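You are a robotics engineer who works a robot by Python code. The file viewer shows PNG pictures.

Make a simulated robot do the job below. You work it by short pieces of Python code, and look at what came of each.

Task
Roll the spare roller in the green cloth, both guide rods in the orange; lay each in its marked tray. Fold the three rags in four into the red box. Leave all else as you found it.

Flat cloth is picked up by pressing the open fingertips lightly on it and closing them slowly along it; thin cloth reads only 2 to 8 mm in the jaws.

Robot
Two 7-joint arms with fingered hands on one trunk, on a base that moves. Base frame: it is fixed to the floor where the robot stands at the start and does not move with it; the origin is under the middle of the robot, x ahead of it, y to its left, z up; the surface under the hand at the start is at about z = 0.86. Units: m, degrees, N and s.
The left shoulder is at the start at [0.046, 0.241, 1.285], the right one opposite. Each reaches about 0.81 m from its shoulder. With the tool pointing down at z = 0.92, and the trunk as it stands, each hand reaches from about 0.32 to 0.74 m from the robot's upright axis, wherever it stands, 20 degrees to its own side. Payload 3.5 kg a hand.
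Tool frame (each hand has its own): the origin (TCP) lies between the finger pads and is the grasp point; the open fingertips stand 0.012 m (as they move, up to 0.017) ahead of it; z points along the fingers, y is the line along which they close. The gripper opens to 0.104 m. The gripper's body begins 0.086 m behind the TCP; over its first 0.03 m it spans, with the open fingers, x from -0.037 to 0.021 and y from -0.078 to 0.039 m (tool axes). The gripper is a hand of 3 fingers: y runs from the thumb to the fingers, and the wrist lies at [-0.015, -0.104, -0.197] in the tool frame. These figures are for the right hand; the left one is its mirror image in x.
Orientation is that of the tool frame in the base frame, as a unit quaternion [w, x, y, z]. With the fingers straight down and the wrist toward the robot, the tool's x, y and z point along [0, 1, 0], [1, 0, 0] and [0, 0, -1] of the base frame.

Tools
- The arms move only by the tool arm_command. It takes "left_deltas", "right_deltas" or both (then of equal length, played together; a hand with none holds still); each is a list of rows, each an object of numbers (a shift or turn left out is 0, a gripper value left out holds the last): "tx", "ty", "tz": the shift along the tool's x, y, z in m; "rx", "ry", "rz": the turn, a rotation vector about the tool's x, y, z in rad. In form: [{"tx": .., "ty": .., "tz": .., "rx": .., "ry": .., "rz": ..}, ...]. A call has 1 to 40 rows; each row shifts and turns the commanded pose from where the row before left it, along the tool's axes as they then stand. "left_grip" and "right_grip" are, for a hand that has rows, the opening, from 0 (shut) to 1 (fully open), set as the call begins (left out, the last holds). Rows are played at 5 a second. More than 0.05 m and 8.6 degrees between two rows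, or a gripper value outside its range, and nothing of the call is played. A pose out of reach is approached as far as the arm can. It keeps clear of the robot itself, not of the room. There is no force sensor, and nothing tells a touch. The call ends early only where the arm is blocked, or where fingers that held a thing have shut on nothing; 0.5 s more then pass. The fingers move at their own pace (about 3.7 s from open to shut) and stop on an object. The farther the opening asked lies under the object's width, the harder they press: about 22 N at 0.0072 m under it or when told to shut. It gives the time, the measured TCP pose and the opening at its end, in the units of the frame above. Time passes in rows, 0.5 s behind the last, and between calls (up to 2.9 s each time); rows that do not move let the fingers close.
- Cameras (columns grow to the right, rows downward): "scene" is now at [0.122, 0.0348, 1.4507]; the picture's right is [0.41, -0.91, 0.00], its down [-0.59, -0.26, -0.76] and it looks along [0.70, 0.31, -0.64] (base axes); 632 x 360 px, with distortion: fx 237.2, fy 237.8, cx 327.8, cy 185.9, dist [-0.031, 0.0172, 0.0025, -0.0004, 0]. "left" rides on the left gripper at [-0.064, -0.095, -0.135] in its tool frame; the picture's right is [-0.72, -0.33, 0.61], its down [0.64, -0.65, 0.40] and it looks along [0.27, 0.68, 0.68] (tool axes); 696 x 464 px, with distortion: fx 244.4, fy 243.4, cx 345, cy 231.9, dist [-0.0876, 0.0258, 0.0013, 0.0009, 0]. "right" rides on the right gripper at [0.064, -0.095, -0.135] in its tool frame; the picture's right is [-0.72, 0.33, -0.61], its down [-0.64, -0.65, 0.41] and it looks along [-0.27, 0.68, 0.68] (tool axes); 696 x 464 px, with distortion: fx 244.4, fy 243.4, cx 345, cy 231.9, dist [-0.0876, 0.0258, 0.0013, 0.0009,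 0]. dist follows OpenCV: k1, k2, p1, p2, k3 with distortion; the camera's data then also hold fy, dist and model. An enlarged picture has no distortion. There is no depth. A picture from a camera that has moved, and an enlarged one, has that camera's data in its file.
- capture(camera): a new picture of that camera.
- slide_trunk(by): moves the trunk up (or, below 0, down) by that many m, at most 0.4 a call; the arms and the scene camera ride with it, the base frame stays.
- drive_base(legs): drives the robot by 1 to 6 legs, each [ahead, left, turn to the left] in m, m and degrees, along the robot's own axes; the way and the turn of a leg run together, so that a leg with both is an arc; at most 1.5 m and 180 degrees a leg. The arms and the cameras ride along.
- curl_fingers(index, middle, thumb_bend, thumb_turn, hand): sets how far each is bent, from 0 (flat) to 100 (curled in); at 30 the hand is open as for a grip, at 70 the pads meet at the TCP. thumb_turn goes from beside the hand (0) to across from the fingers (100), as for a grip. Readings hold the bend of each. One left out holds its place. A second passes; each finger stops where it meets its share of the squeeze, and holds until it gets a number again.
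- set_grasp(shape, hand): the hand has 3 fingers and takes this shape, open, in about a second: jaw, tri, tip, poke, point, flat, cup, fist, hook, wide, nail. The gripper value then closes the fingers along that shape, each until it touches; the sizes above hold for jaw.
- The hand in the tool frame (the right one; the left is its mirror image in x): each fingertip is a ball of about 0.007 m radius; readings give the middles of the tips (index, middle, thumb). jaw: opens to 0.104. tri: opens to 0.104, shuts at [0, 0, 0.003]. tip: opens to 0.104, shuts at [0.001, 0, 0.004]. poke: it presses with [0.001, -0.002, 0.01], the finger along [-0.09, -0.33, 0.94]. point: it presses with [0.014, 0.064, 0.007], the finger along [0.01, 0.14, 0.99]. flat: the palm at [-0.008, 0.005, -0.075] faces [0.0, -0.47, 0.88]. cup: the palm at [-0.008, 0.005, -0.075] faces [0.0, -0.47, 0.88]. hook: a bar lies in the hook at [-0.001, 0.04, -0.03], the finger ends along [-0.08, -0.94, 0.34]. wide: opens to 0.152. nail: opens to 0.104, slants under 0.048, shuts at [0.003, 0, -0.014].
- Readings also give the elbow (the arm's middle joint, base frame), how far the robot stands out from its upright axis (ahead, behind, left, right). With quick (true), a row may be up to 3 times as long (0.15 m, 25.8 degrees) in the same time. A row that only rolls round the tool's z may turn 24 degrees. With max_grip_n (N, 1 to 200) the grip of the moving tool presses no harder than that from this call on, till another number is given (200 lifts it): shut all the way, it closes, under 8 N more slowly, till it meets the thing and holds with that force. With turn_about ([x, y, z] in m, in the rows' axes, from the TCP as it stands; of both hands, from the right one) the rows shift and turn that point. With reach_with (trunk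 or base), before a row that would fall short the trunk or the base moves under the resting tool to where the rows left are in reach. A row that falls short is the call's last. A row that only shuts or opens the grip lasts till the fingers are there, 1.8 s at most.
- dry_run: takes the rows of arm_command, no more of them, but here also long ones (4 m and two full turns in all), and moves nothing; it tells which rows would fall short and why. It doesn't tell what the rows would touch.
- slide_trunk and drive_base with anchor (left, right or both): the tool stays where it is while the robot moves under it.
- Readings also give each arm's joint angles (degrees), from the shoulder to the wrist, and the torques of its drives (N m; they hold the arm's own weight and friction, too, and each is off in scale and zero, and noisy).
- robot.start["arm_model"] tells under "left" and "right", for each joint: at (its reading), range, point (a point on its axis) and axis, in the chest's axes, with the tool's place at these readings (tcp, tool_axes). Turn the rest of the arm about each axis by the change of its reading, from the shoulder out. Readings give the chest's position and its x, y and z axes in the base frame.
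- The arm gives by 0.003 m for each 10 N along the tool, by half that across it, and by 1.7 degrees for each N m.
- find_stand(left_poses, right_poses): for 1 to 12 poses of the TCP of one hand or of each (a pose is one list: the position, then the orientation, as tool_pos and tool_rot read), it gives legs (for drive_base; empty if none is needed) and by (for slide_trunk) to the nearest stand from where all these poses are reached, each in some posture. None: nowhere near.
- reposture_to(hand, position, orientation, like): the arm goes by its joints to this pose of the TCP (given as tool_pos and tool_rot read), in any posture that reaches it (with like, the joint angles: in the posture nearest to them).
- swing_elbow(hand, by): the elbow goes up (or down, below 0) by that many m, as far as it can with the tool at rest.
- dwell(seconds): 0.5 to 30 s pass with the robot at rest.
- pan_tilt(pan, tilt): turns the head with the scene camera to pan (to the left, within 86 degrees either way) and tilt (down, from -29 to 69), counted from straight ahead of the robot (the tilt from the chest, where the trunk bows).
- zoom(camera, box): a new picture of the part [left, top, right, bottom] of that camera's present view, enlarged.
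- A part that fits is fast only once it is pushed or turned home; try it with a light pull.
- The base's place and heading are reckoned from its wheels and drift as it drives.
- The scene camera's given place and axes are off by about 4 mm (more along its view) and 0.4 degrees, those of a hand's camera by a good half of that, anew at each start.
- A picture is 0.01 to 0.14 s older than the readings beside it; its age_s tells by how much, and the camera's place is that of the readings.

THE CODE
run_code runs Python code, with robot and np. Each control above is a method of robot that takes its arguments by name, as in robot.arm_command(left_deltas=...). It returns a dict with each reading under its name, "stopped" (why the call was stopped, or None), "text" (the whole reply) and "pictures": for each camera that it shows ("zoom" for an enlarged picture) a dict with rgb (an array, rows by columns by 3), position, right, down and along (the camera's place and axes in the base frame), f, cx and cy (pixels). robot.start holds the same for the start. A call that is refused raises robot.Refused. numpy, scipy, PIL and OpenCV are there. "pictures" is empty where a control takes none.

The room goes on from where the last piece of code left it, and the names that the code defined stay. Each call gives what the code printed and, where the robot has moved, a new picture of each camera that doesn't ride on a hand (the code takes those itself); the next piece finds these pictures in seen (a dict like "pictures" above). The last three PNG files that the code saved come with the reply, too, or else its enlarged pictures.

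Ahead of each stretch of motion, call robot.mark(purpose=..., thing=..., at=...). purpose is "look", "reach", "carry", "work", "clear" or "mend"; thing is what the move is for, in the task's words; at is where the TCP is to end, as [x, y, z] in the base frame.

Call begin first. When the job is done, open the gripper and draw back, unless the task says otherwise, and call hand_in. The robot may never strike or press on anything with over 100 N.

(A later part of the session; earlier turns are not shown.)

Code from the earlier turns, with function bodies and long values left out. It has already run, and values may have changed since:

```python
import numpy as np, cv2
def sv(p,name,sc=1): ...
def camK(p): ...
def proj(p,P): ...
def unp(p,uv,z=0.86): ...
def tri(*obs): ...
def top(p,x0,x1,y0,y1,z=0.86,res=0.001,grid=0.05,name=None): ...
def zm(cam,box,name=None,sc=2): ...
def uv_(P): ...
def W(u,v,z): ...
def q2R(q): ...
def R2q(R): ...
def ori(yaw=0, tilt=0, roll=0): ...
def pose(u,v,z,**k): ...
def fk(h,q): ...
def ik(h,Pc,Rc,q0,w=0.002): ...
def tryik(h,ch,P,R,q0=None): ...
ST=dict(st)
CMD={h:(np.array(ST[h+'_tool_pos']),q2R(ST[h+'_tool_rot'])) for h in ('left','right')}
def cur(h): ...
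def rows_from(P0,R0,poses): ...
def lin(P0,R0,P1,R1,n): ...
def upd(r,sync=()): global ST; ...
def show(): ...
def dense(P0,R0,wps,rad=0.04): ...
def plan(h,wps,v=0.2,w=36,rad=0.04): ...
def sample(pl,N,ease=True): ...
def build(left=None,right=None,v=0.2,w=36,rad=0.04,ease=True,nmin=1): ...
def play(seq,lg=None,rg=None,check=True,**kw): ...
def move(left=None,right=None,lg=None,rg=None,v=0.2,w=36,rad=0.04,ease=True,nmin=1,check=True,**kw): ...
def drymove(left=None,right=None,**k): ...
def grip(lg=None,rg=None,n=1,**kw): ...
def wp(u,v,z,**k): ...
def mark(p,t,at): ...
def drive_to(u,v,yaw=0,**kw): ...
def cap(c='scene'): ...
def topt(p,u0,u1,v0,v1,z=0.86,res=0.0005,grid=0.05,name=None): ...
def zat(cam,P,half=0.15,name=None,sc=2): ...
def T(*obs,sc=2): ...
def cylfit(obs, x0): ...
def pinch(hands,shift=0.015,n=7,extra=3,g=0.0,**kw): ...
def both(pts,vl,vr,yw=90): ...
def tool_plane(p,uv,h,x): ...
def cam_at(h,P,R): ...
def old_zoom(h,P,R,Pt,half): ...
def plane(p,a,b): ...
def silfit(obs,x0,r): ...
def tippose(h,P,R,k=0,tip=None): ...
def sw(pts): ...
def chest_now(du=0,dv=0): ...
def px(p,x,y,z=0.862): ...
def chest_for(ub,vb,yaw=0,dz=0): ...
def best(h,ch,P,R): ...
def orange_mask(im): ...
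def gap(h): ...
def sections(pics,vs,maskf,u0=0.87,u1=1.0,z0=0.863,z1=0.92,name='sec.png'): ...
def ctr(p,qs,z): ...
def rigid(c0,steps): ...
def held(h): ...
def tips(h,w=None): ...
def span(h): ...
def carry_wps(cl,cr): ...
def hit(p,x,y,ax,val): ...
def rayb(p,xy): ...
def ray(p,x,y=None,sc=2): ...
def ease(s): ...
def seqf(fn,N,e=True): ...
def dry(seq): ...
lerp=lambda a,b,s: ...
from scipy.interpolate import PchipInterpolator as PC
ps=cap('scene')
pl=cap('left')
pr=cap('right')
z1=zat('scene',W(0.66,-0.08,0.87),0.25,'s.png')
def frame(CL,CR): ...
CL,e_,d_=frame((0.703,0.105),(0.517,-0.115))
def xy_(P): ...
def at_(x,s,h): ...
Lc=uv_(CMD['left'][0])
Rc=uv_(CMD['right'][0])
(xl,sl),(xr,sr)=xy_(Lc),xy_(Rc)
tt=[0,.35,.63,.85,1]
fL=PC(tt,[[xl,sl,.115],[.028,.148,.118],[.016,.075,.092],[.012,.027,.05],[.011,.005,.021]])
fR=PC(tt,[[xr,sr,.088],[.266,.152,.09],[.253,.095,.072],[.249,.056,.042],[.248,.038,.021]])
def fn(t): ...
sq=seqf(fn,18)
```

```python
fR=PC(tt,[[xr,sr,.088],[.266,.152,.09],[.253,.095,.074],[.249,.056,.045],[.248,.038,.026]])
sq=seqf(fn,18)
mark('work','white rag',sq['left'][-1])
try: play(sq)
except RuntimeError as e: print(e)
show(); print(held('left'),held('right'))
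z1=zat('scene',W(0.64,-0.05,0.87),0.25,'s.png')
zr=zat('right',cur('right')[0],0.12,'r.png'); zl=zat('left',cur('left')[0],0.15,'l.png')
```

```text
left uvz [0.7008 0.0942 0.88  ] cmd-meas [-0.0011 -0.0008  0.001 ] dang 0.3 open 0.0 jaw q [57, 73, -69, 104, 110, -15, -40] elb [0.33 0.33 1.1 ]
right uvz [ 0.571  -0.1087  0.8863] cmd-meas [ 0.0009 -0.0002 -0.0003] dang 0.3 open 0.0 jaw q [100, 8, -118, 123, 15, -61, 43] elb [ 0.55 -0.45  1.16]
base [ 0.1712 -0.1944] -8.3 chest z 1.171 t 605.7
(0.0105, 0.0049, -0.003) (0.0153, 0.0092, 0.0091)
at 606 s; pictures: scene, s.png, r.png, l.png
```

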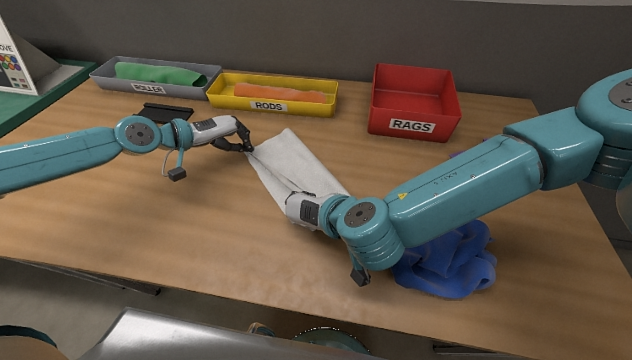

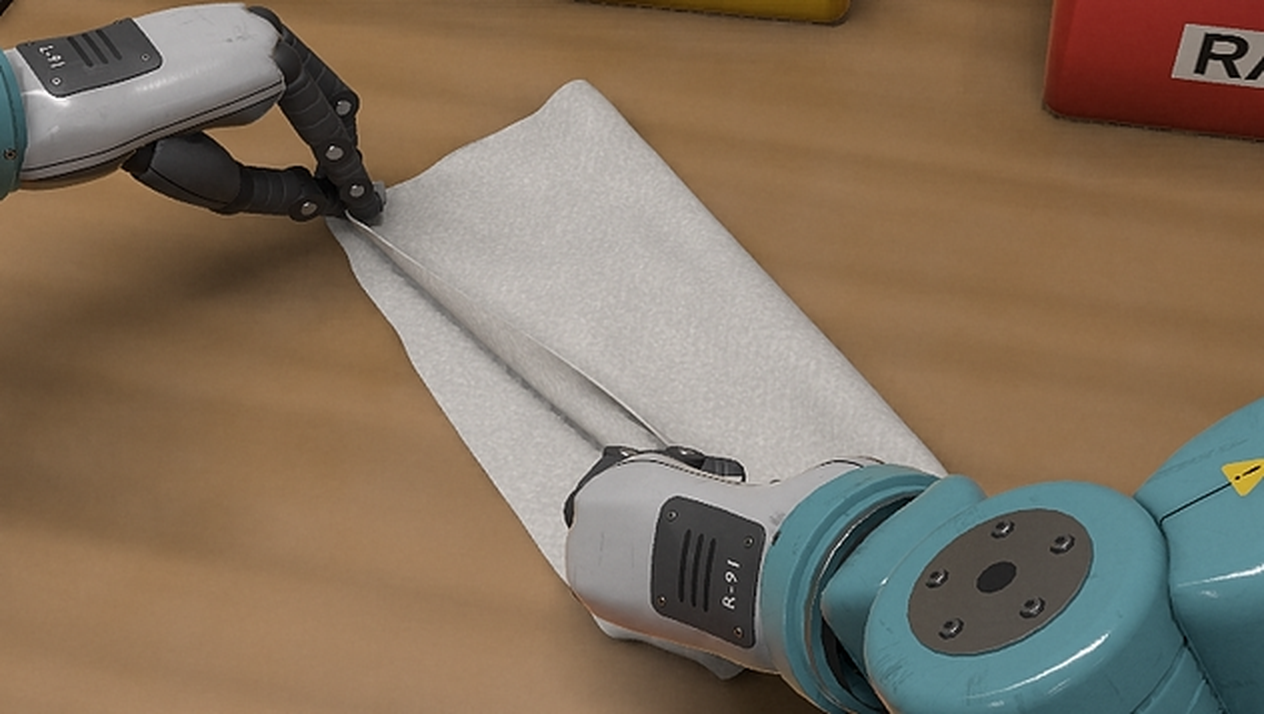

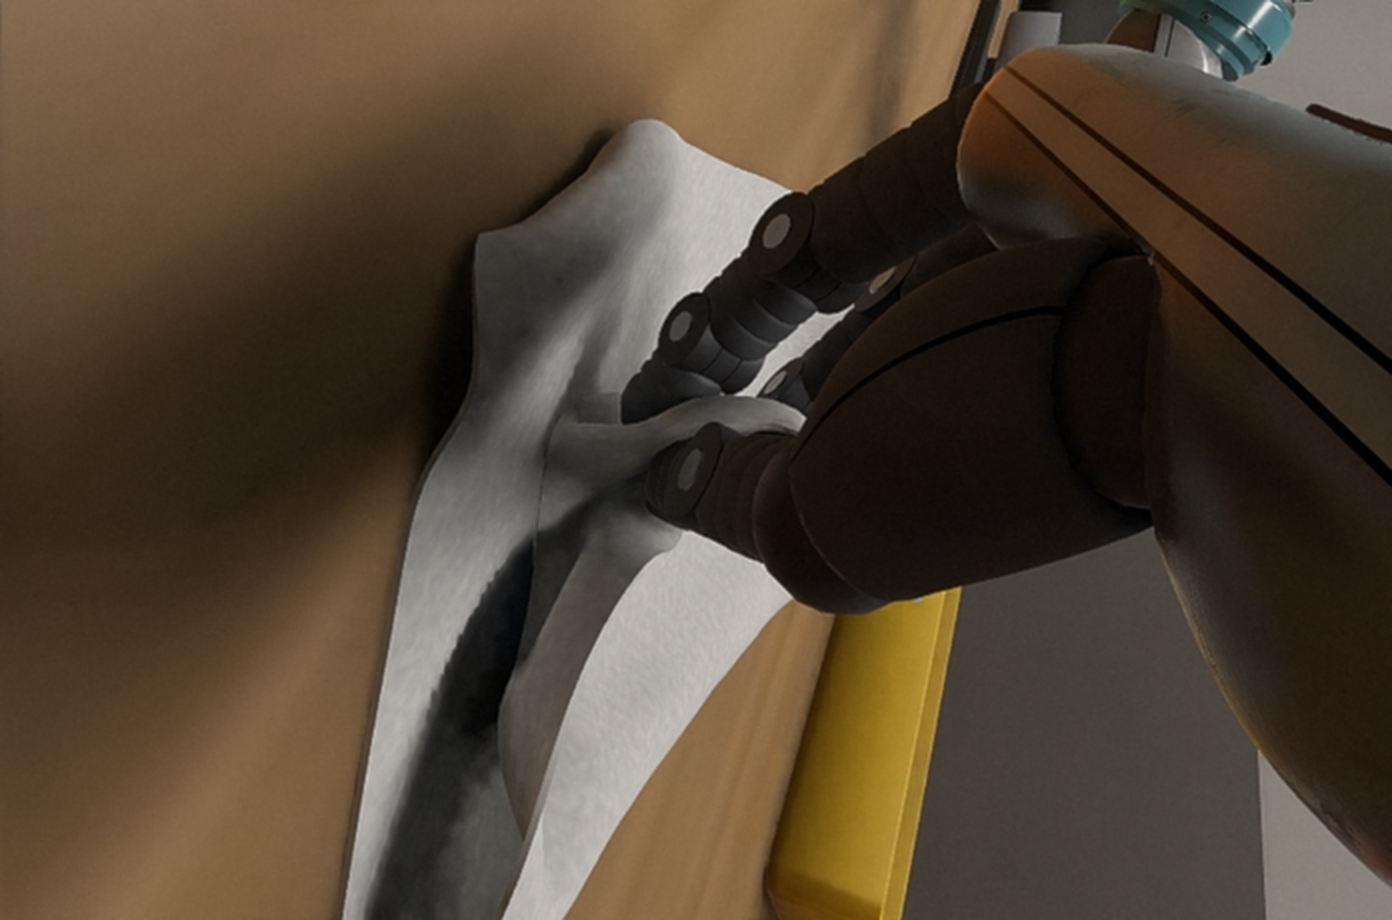

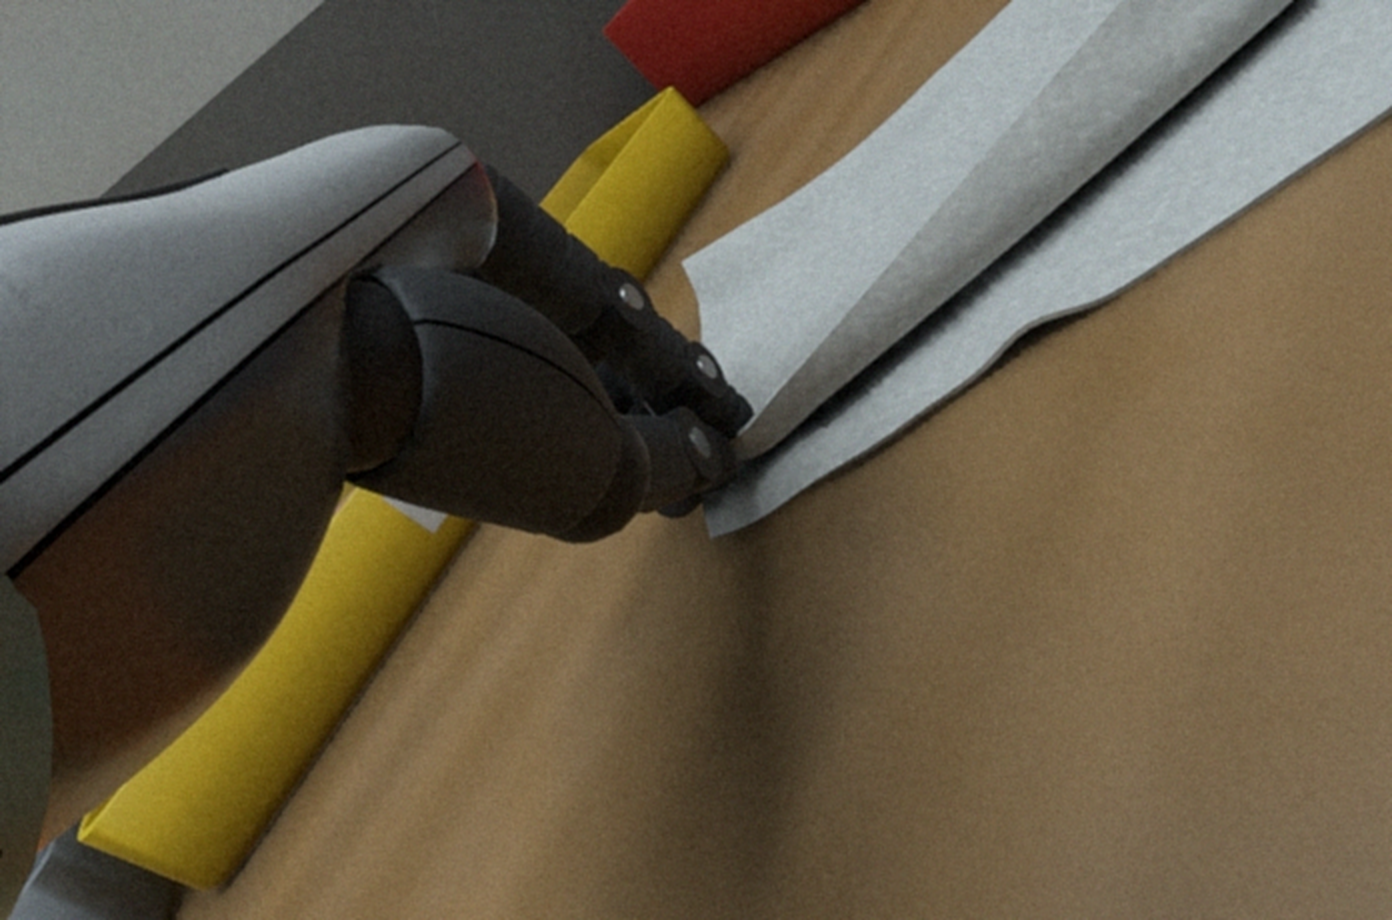

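```python
L1=wp(*at_(.011,.002,.019),yaw=-40,tilt=25); R1=wp(*at_(.252,.030,.025),yaw=90,roll=-44)
mark('clear','white rag',R1)
move(left=[L1],right=[R1],lg=0.25,rg=0.55,nmin=9,ease=False)
zr=zat('right',cur('right')[0],0.12,'r.png'); zl=zat('left',cur('left')[0],0.15,'l.png'); z1=zat('scene',W(0.64,-0.05,0.87),0.25,'s.png')
```

```text
at 608 s; pictures: scene, r.png, l.png, s.png
```

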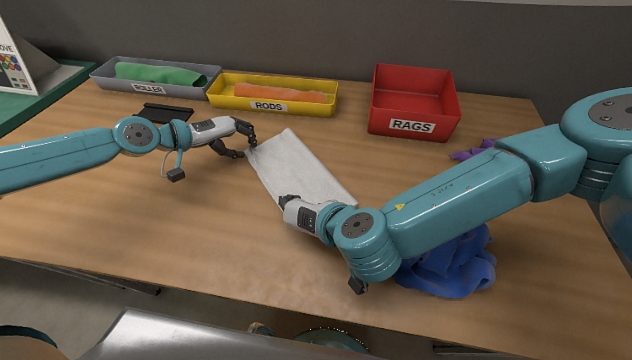

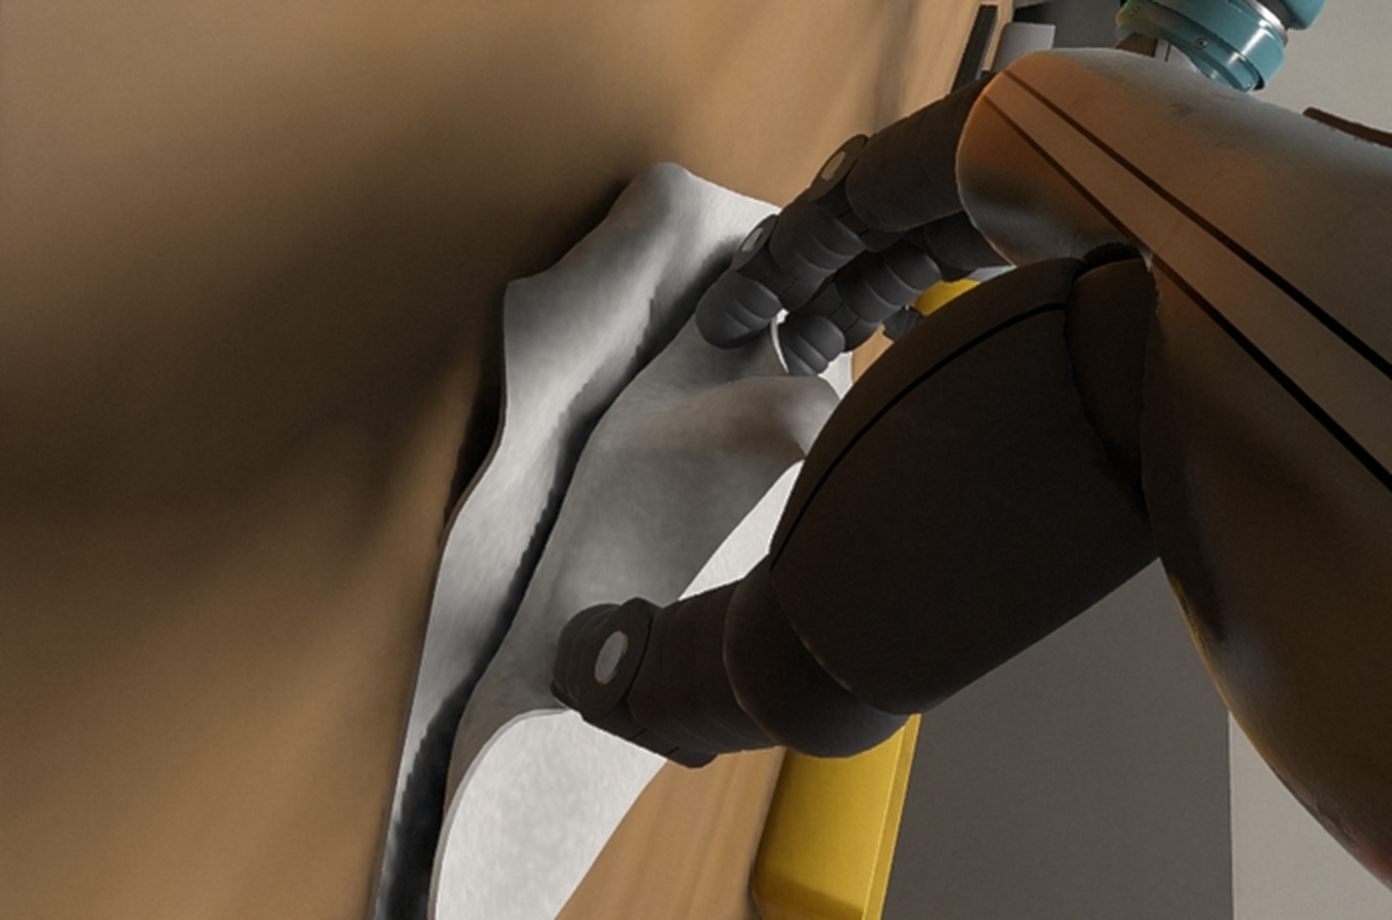

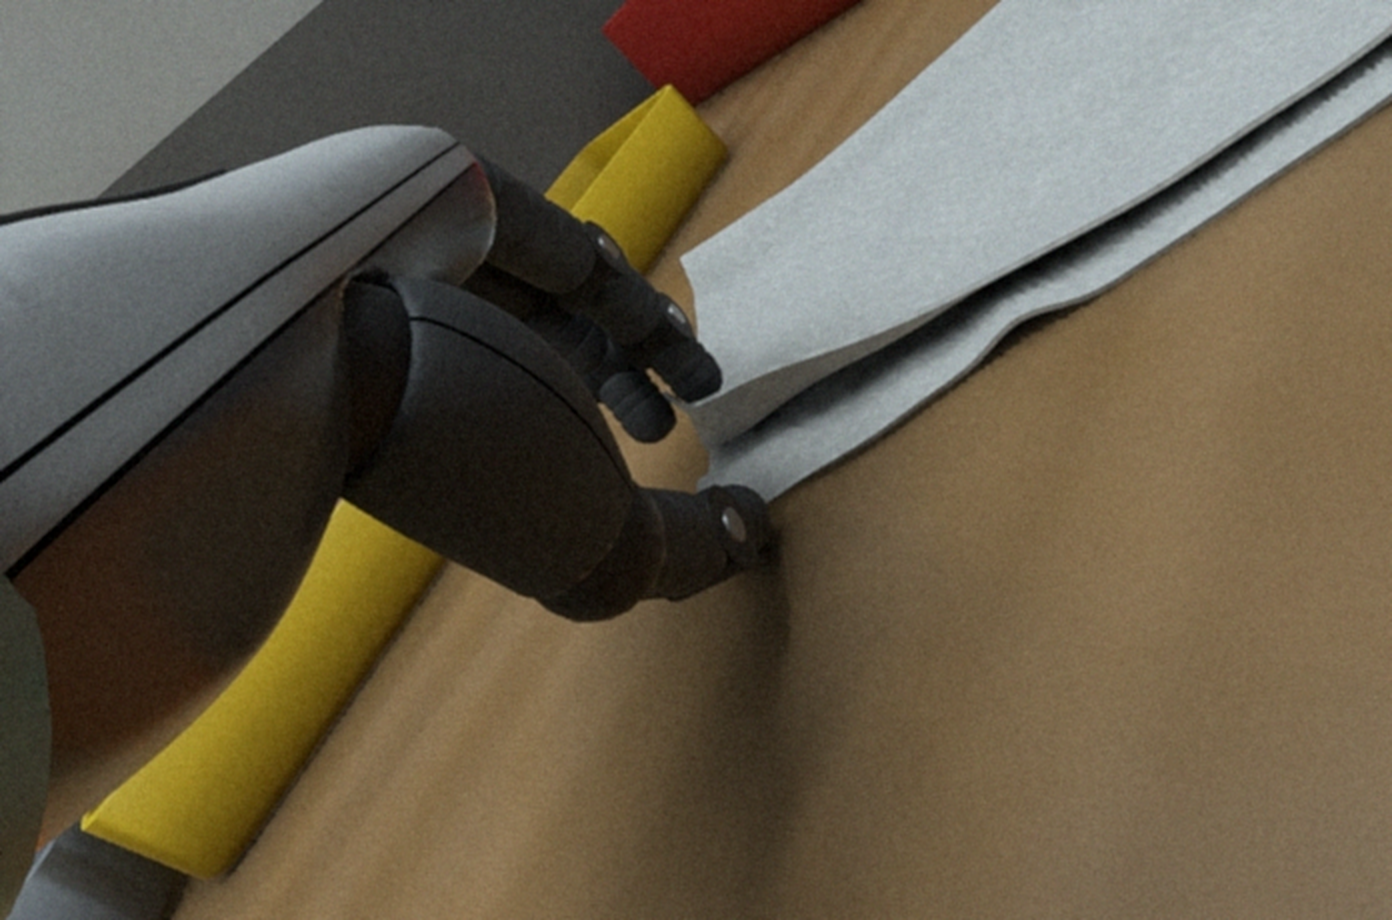

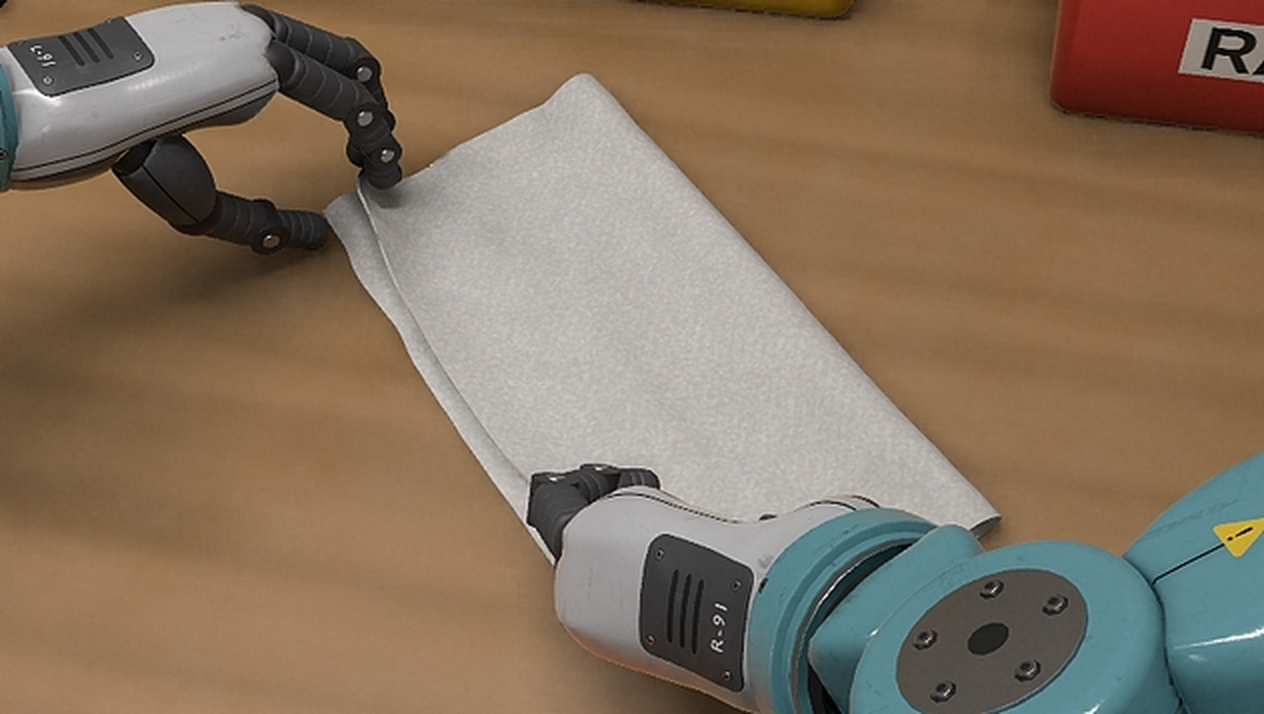

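```python
print(tips('right').round(4))
zl=zat('left',W(0.575,-0.11,0.88),0.08,'l.png'); zr=zat('right',W(0.575,-0.11,0.88),0.06,'r.png'); sv(cap('left'),'l2.png',2)
```

```text
[[ 0.5608 -0.0718  0.8775]
 [ 0.5734 -0.0712  0.8895]
 [ 0.5646 -0.1445  0.883 ]]
at 608 s; pictures: l.png, r.png, l2.png
```

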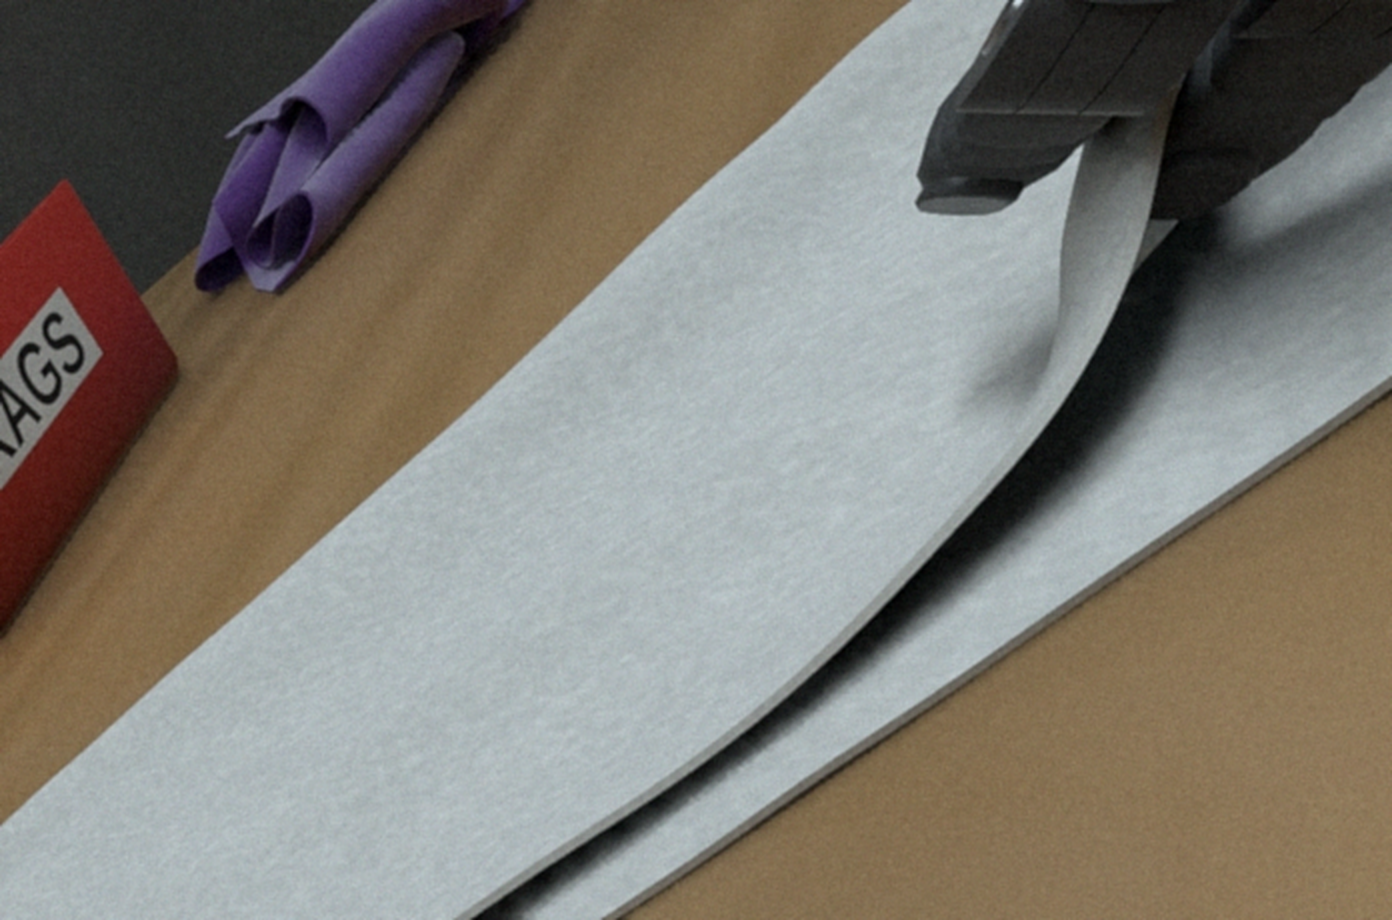

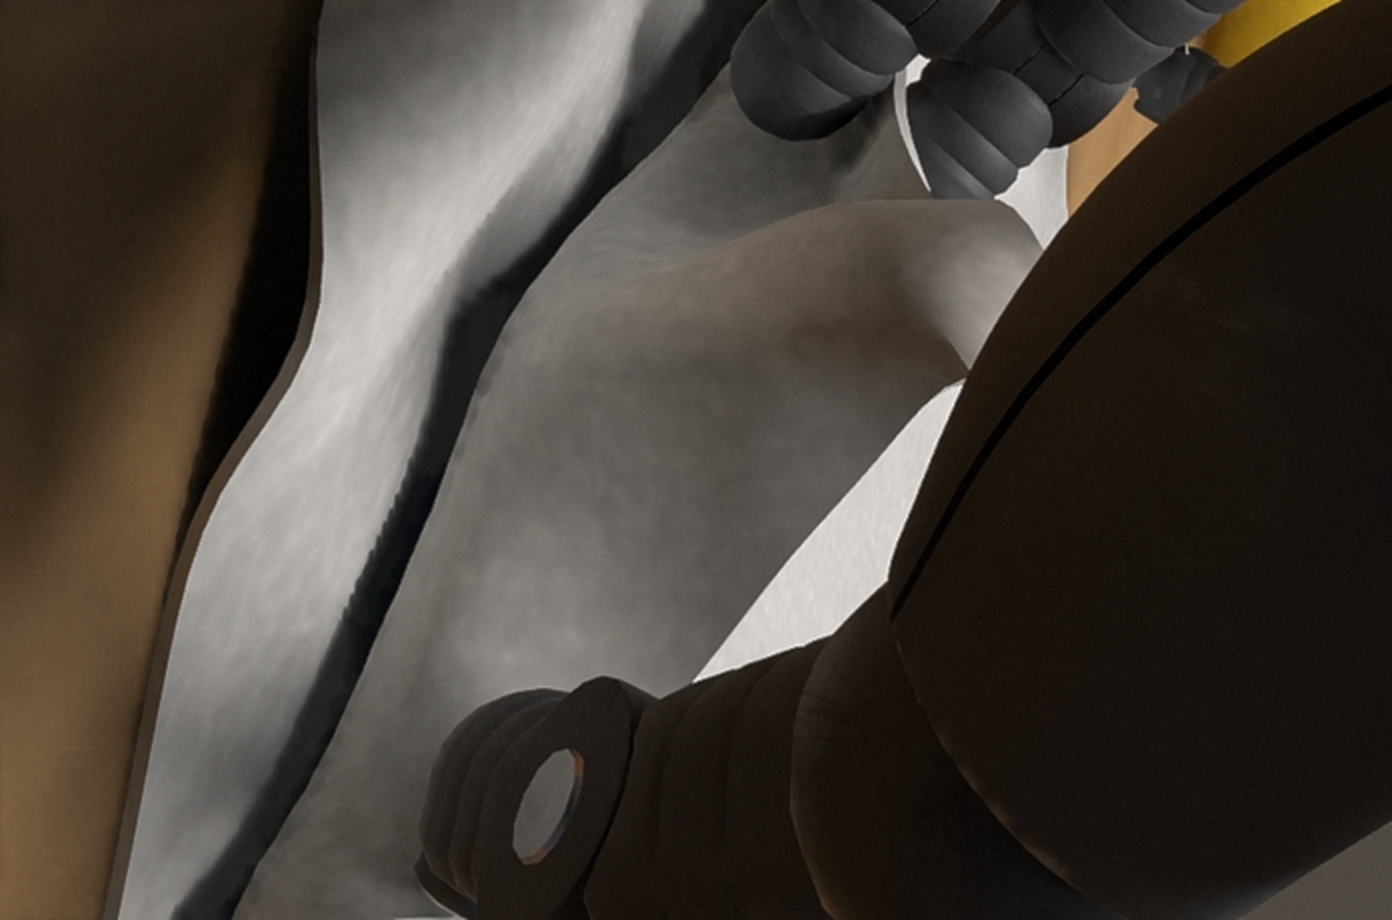

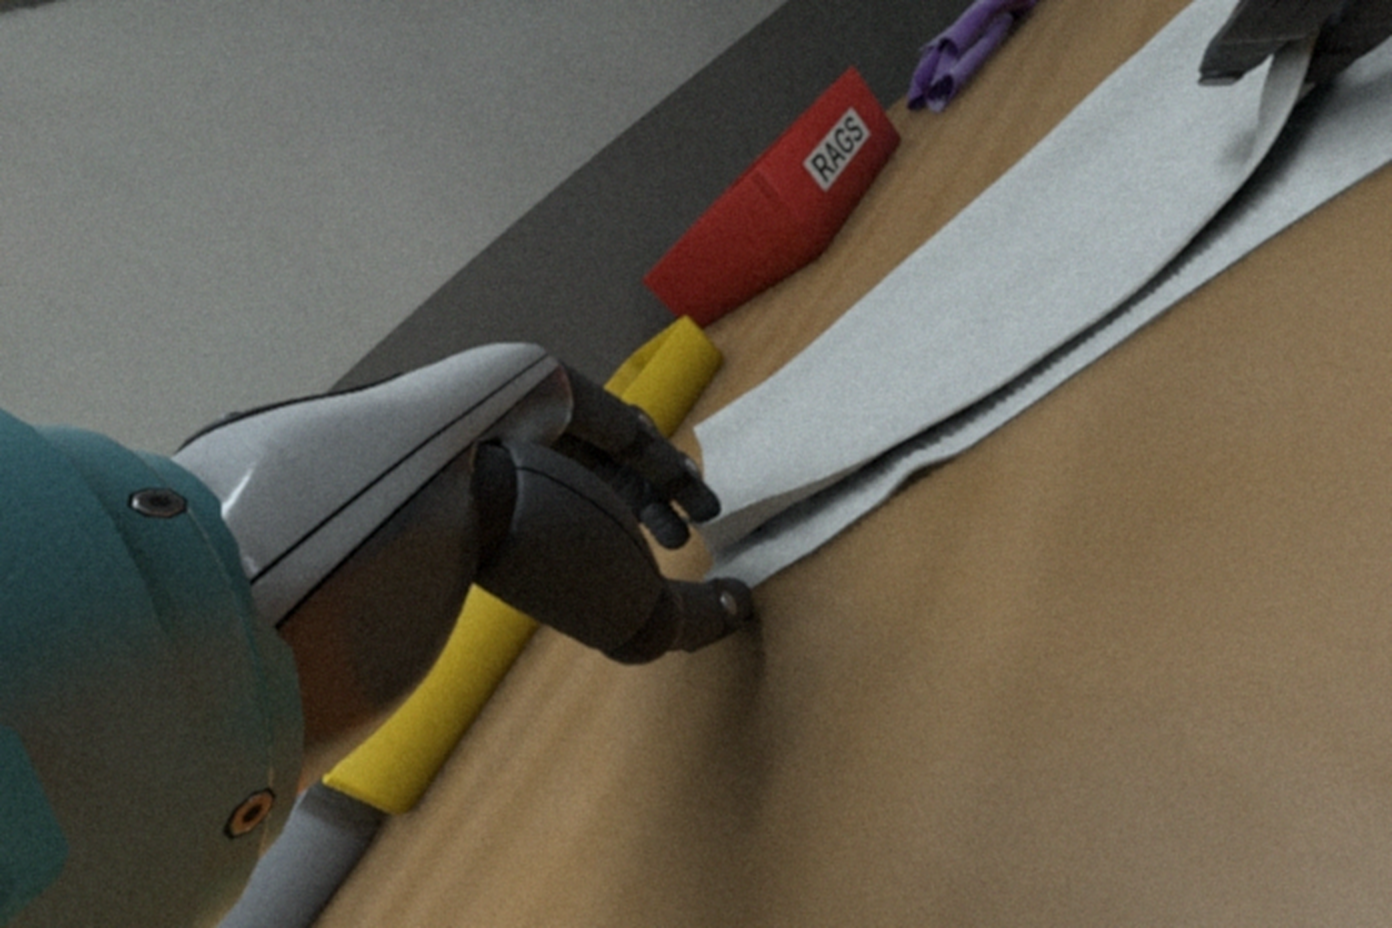

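```python
Rc=uv_(CMD['right'][0])
Ra=wp(Rc[0]-0.045,Rc[1]-0.022,Rc[2]+0.003,yaw=90,roll=-40); Rb=wp(Rc[0]-0.06,Rc[1]-0.04,Rc[2]+0.05,yaw=85,roll=-28); Rd=wp(0.56,-0.21,1.0,yaw=75,roll=-8)
La=wp(*at_(.011,-.022,.024),yaw=-40,tilt=25); Lb=wp(*at_(.02,-.04,.07),yaw=-30,tilt=15); Ld=wp(0.62,0.11,1.0,yaw=-5,tilt=3)
print(drymove(left=[La,Lb,Ld],right=[Ra,Rb,Rd],v=0.1))
mark('clear','white rag',Rd)
move(left=[La,Lb,Ld],right=[Ra,Rb,Rd],v=0.1,rad=0.015,lg=0.45,rg=0.5)
z1=zat('scene',W(0.64,-0.05,0.87),0.27,'s.png')
topt(z1,0.46,0.86,-0.28,0.2,z=0.866,name='t.png')
zr=zat('right',W(0.58,-0.1,0.87),0.15,'r.png')
```

```text
right hand would fall short: row 4, 6 (row 4: the arm would meet the robot's body; short by 0.015 m and 4.0 degrees; another posture of the arm reaches the last pose; with reach_with the robot looks for a place from which the rows are in reach)
left fingertips at the last pose, as now bent (base frame): [[0.649, 0.001, 0.996], [0.653, 0.018, 0.996], [0.612, 0.016, 0.996]]
right fingertips at the last pose, as now bent (base frame): [[0.529, -0.26, 0.996], [0.545, -0.266, 0.998], [0.505, -0.328, 0.997]]
Traceback (most recent call last):
  File "code231", line 6, in <module>
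    move(left=[La,Lb,Ld],right=[Ra,Rb,Rd],v=0.1,rad=0.015,lg=0.45,rg=0.5)
    ~~~~^^^^^^^^^^^^^^^^^^^^^^^^^^^^^^^^^^^^^^^^^^^^^^^^^^^^^^^^^^^^^^^^^
  File "code10", line 64, in move
    return play(build(left,right,v,w,rad,ease,nmin),lg,rg,check,**kw)
  File "code10", line 53, in play
    raise RuntimeError('DRY: '+t)
RuntimeError: DRY: right hand would fall short: row 3, 4, 6 (row 3: the arm would meet the robot's body; short by 0.003 m and 0.0 degrees; another posture of the arm reaches the last pose; with reach_with the robot looks for a place from which the rows are in reach)
left fingertips at the last pose, as now bent (base frame): [[0.649, 0.001, 0.996], [0.653, 0.018, 0.996], [0.612, 0.017, 0.996]]
right fingertips at the last pose, as now bent (base frame): [[0.529, -0.26, 0.995], [0.545, -0.266, 0.998], [0.505, -0.328, 0.997]]
at 608 s; pictures: scene
```

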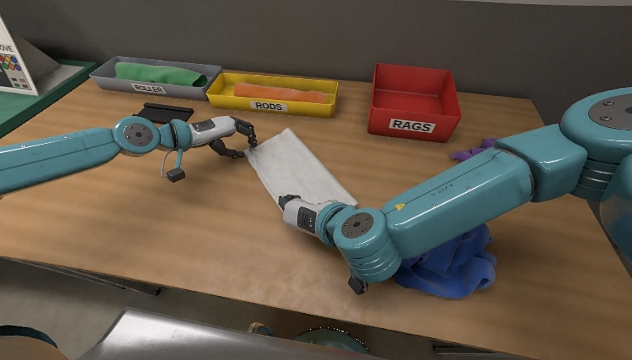

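```python
Ra=wp(Rc[0]-0.045,Rc[1]-0.022,Rc[2]+0.001,yaw=92,roll=-26); Rb=wp(Rc[0]-0.055,Rc[1]-0.04,Rc[2]+0.05,yaw=88,roll=-14); Rd=wp(0.58,-0.22,1.0,yaw=75,roll=-4)
t=drymove(left=[La,Lb,Ld],right=[Ra,Rb,Rd],v=0.1,rad=0.015); print(t)
move(left=[La,Lb,Ld],right=[Ra,Rb,Rd],v=0.1,rad=0.015,lg=0.45,rg=0.5)
z1=zat('scene',W(0.64,-0.05,0.87),0.27,'s.png')
topt(z1,0.46,0.86,-0.28,0.2,z=0.866,name='t.png')
zr=zat('right',W(0.58,-0.1,0.87),0.15,'r.png')
```

```text
every row is in reach
left fingertips at the last pose, as now bent (base frame): [[0.649, 0.001, 0.996], [0.653, 0.018, 0.996], [0.612, 0.016, 0.996]]
right fingertips at the last pose, as now bent (base frame): [[0.547, -0.273, 0.996], [0.563, -0.279, 0.997], [0.523, -0.341, 0.997]]
at 611 s; pictures: scene, s.png, t.png, r.png
```

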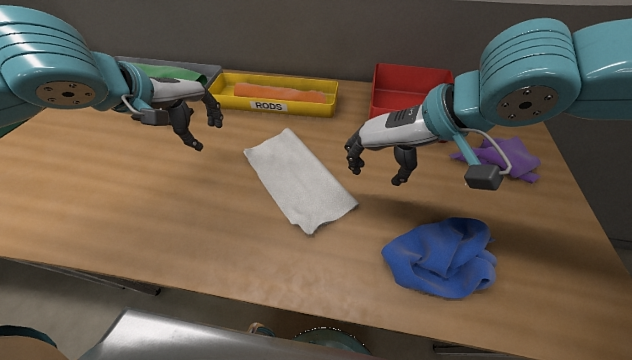

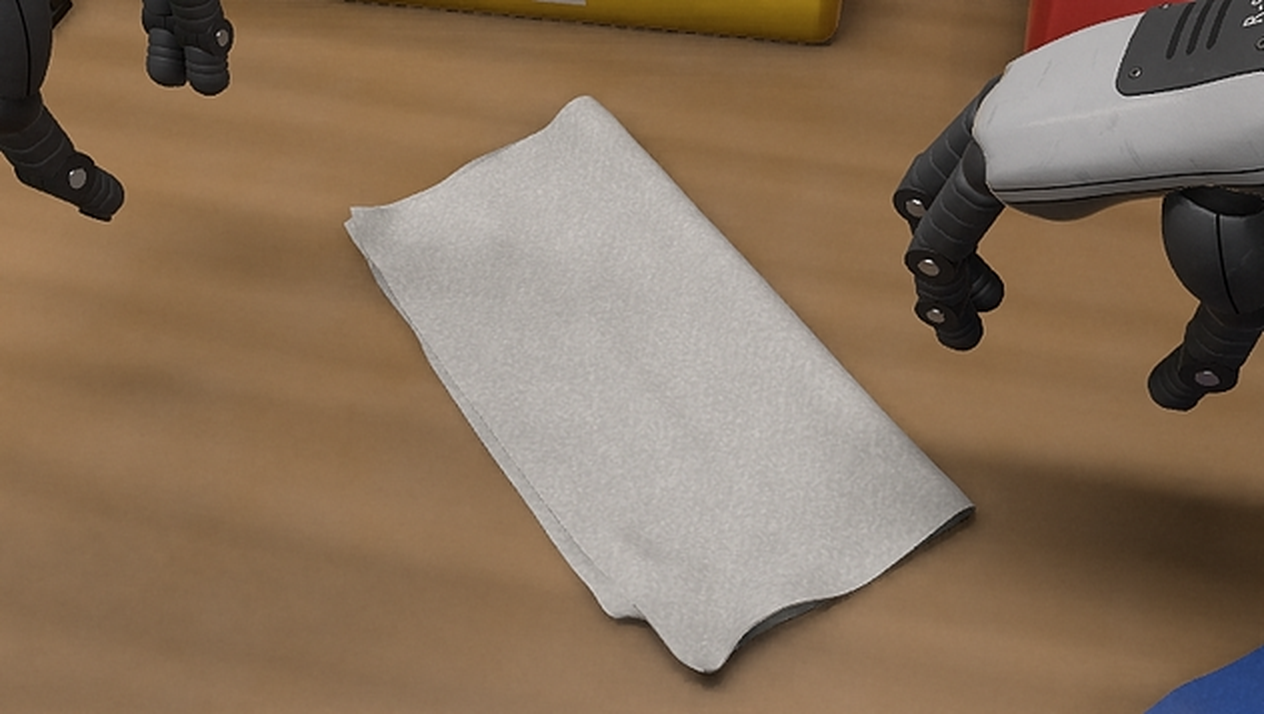

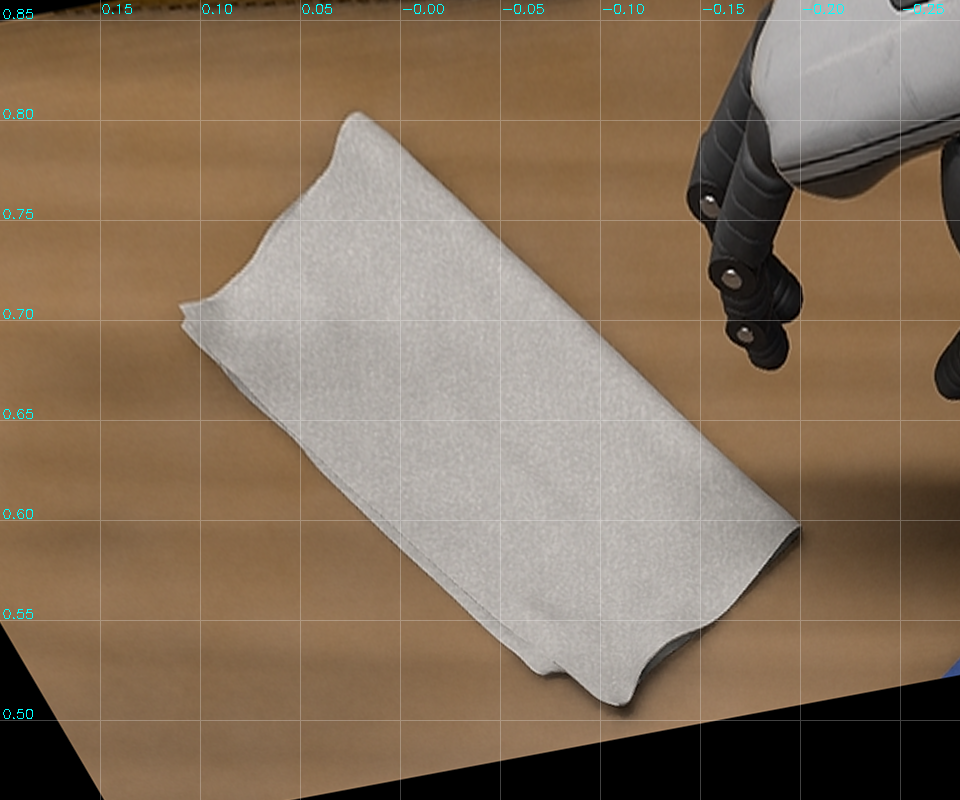

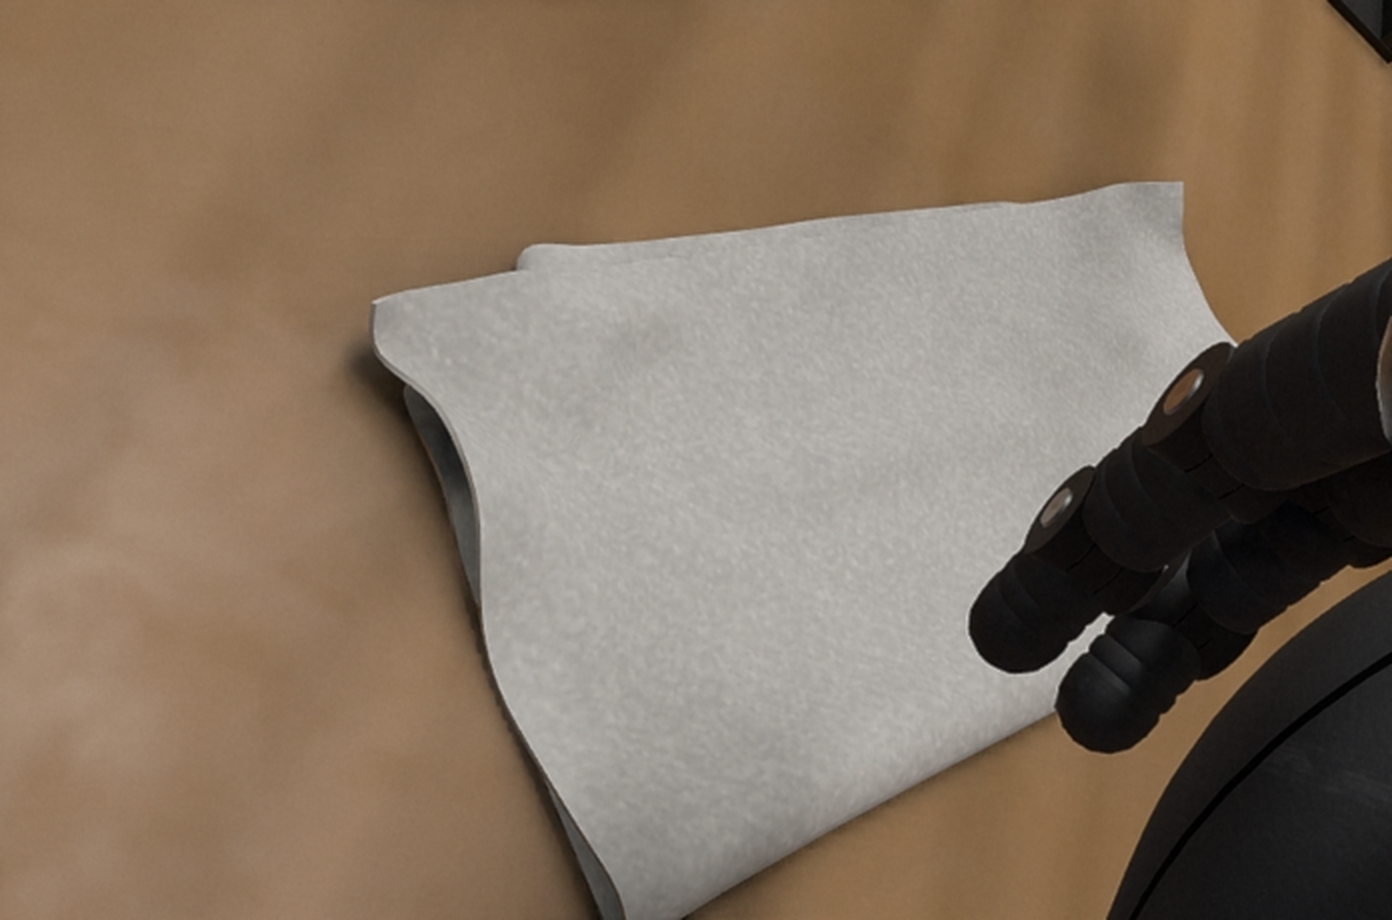

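```python
def pair(C,psi,sp,z,dy=12,dr=7,tilt=0,zl=None,zr=None):
    a=np.radians(psi); n=np.array([-np.sin(a),np.cos(a)]); C=np.array(C[:2],float)
    return (wp(*(C+n*sp/2),z if zl is None else zl,yaw=psi-dy,roll=-dr,tilt=tilt), wp(*(C-n*sp/2),z if zr is None else zr,yaw=psi+dy,roll=dr,tilt=tilt))
C=(0.6526,-0.0456)
Lh,Rh=pair(C,48,0.093,0.90); Lp,Rp=pair(C,48,0.093,0.872)
print(drymove(left=[Lh,Lp],right=[Rh,Rp]))
def pose7(w): q=w[1].as_quat(); return [*map(float,w[0]),float(q[3]),float(q[0]),float(q[1]),float(q[2])]
ends=[pair((0.985,-0.303),0,0.093,0.92,tilt=30),pair((0.87,-0.303),0,0.093,1.10,tilt=20)]
r=robot.find_stand(left_poses=[pose7(e[0]) for e in ends],right_poses=[pose7(e[1]) for e in ends]); print(r['text'])
```

```text
every row is in reach
left fingertips at the last pose, as now bent (base frame): [[0.639, -0.103, 0.868], [0.632, -0.087, 0.866], [0.581, -0.125, 0.868]]
right fingertips at the last pose, as now bent (base frame): [[0.682, -0.153, 0.869], [0.695, -0.164, 0.867], [0.644, -0.209, 0.869]]
legs: [[0.075, -0.075, 0.0]]
by: 0.0
at 611 s; pictures: scene
```

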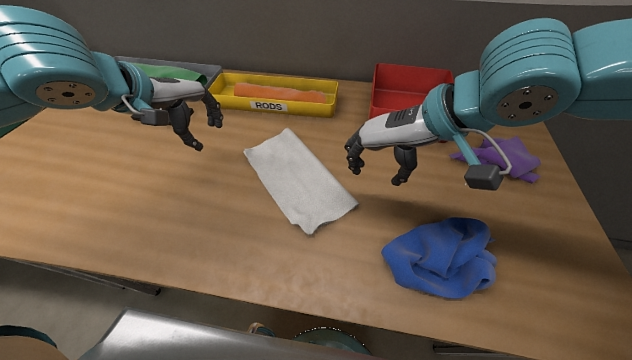

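```python
print({k:v for k,v in ST.items() if 'stands' in k or 'ahead' in k or 'extent' in k or 'out' in k})
def rows1(h,ws): return rows_from(*CMD[h],ws)
def reach2(L,R):
    t=robot.dry_run(left_deltas=rows1('left',L),right_deltas=rows1('right',R))['text']; return t.split('\n')[0][:230] if 'short' in t else 'ok'
for u,z,tl in ((0.96,0.92,25),(0.97,0.92,30),(0.985,0.92,30),(0.985,0.93,36),(0.995,0.935,42)):
    a=pair((0.80,-0.194),0,0.093,1.05,tilt=15); b=pair((u,-0.194),0,0.093,z,tilt=tl)
    print(u,z,tl,reach2([a[0],b[0]],[a[1],b[1]]))
zb=zat('scene',W(0.93,-0.3,0.92),0.2,'s.png')
```

```text
{'stands out': [0.52, 0.24, 0.6, 0.46], "left joints allow a turn about the tool's z of": [210.0, -120.0], "right joints allow a turn about the tool's z of": [150.0, -180.0]}
0.96 0.92 25 ok
0.97 0.92 30 ok
0.985 0.92 30 left hand would fall short: row 2 (row 2: the arm is stretched; short by 0.016 m and 1.0 degrees; the last pose is in reach with the trunk moved by -0.15 m; with reach_with the robot looks for a place from which the rows are in re
0.985 0.93 36 left hand would fall short: row 2 (row 2: the arm is stretched; short by 0.006 m and 1.0 degrees; the last pose is in reach with the trunk moved by -0.1 m; with reach_with the robot looks for a place from which the rows are in rea
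0.995 0.935 42 left hand would fall short: row 2 (row 2: the arm is stretched; short by 0.01 m and 1.0 degrees; the last pose is in reach with the trunk moved by -0.1 m; with reach_with the robot looks for a place from which the rows are in reac
at 611 s; pictures: scene, s.png
```

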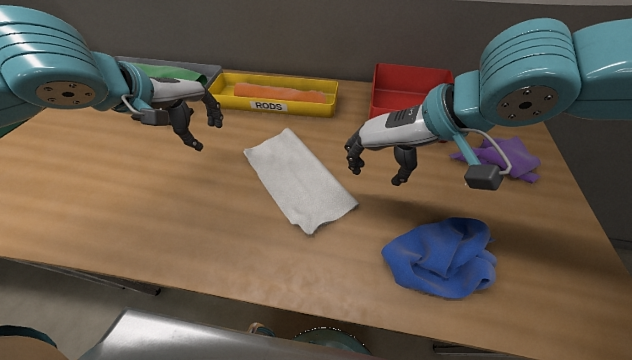

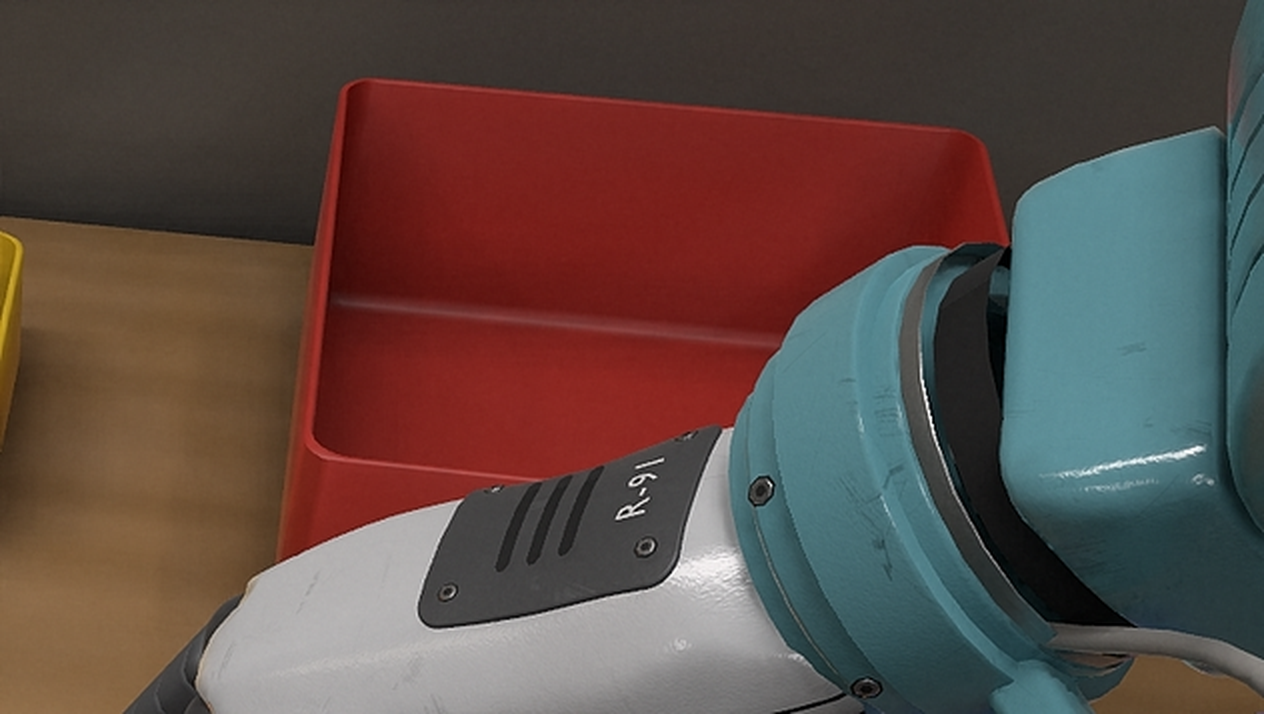

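```python
Lh,Rh=pair(C,48,0.093,0.895)
Lm,Rm=pair(C,48,0.12,0.95,dy=16)
mark('reach','white rag',Lp)
move(left=[Lm,Lh],right=[Rm,Rh],lg=0.48,rg=0.48,v=0.15)
show()
zl=zat('left',W(*C,0.87),0.2,'l.png'); zr=zat('right',W(*C,0.87),0.2,'r.png'); z1=zat('scene',W(0.64,-0.05,0.87),0.27,'s.png')
print(tips('left').round(3),tips('right').round(3))
```

```text
left uvz [ 0.6192 -0.0137  0.8941] cmd-meas [-0.0012 -0.0008  0.0009] dang 0.3 open 0.0494 jaw q [75, 43, -82, 131, 35, -107, 116] elb [0.46 0.23 1.08]
right uvz [ 0.6859 -0.0765  0.8953] cmd-meas [ 0.0013 -0.0002 -0.0003] dang 0.3 open 0.0499 jaw q [100, 4, -107, 75, 95, -36, 12] elb [ 0.55 -0.43  1.16]
base [ 0.1713 -0.1944] -8.3 chest z 1.1717 t 613.8
[[ 0.649 -0.     0.89 ]
 [ 0.64   0.013  0.889]
 [ 0.593 -0.033  0.891]] [[ 0.697 -0.045  0.892]
 [ 0.711 -0.052  0.89 ]
 [ 0.669 -0.104  0.893]]
at 614 s; pictures: scene, l.png, r.png, s.png
```

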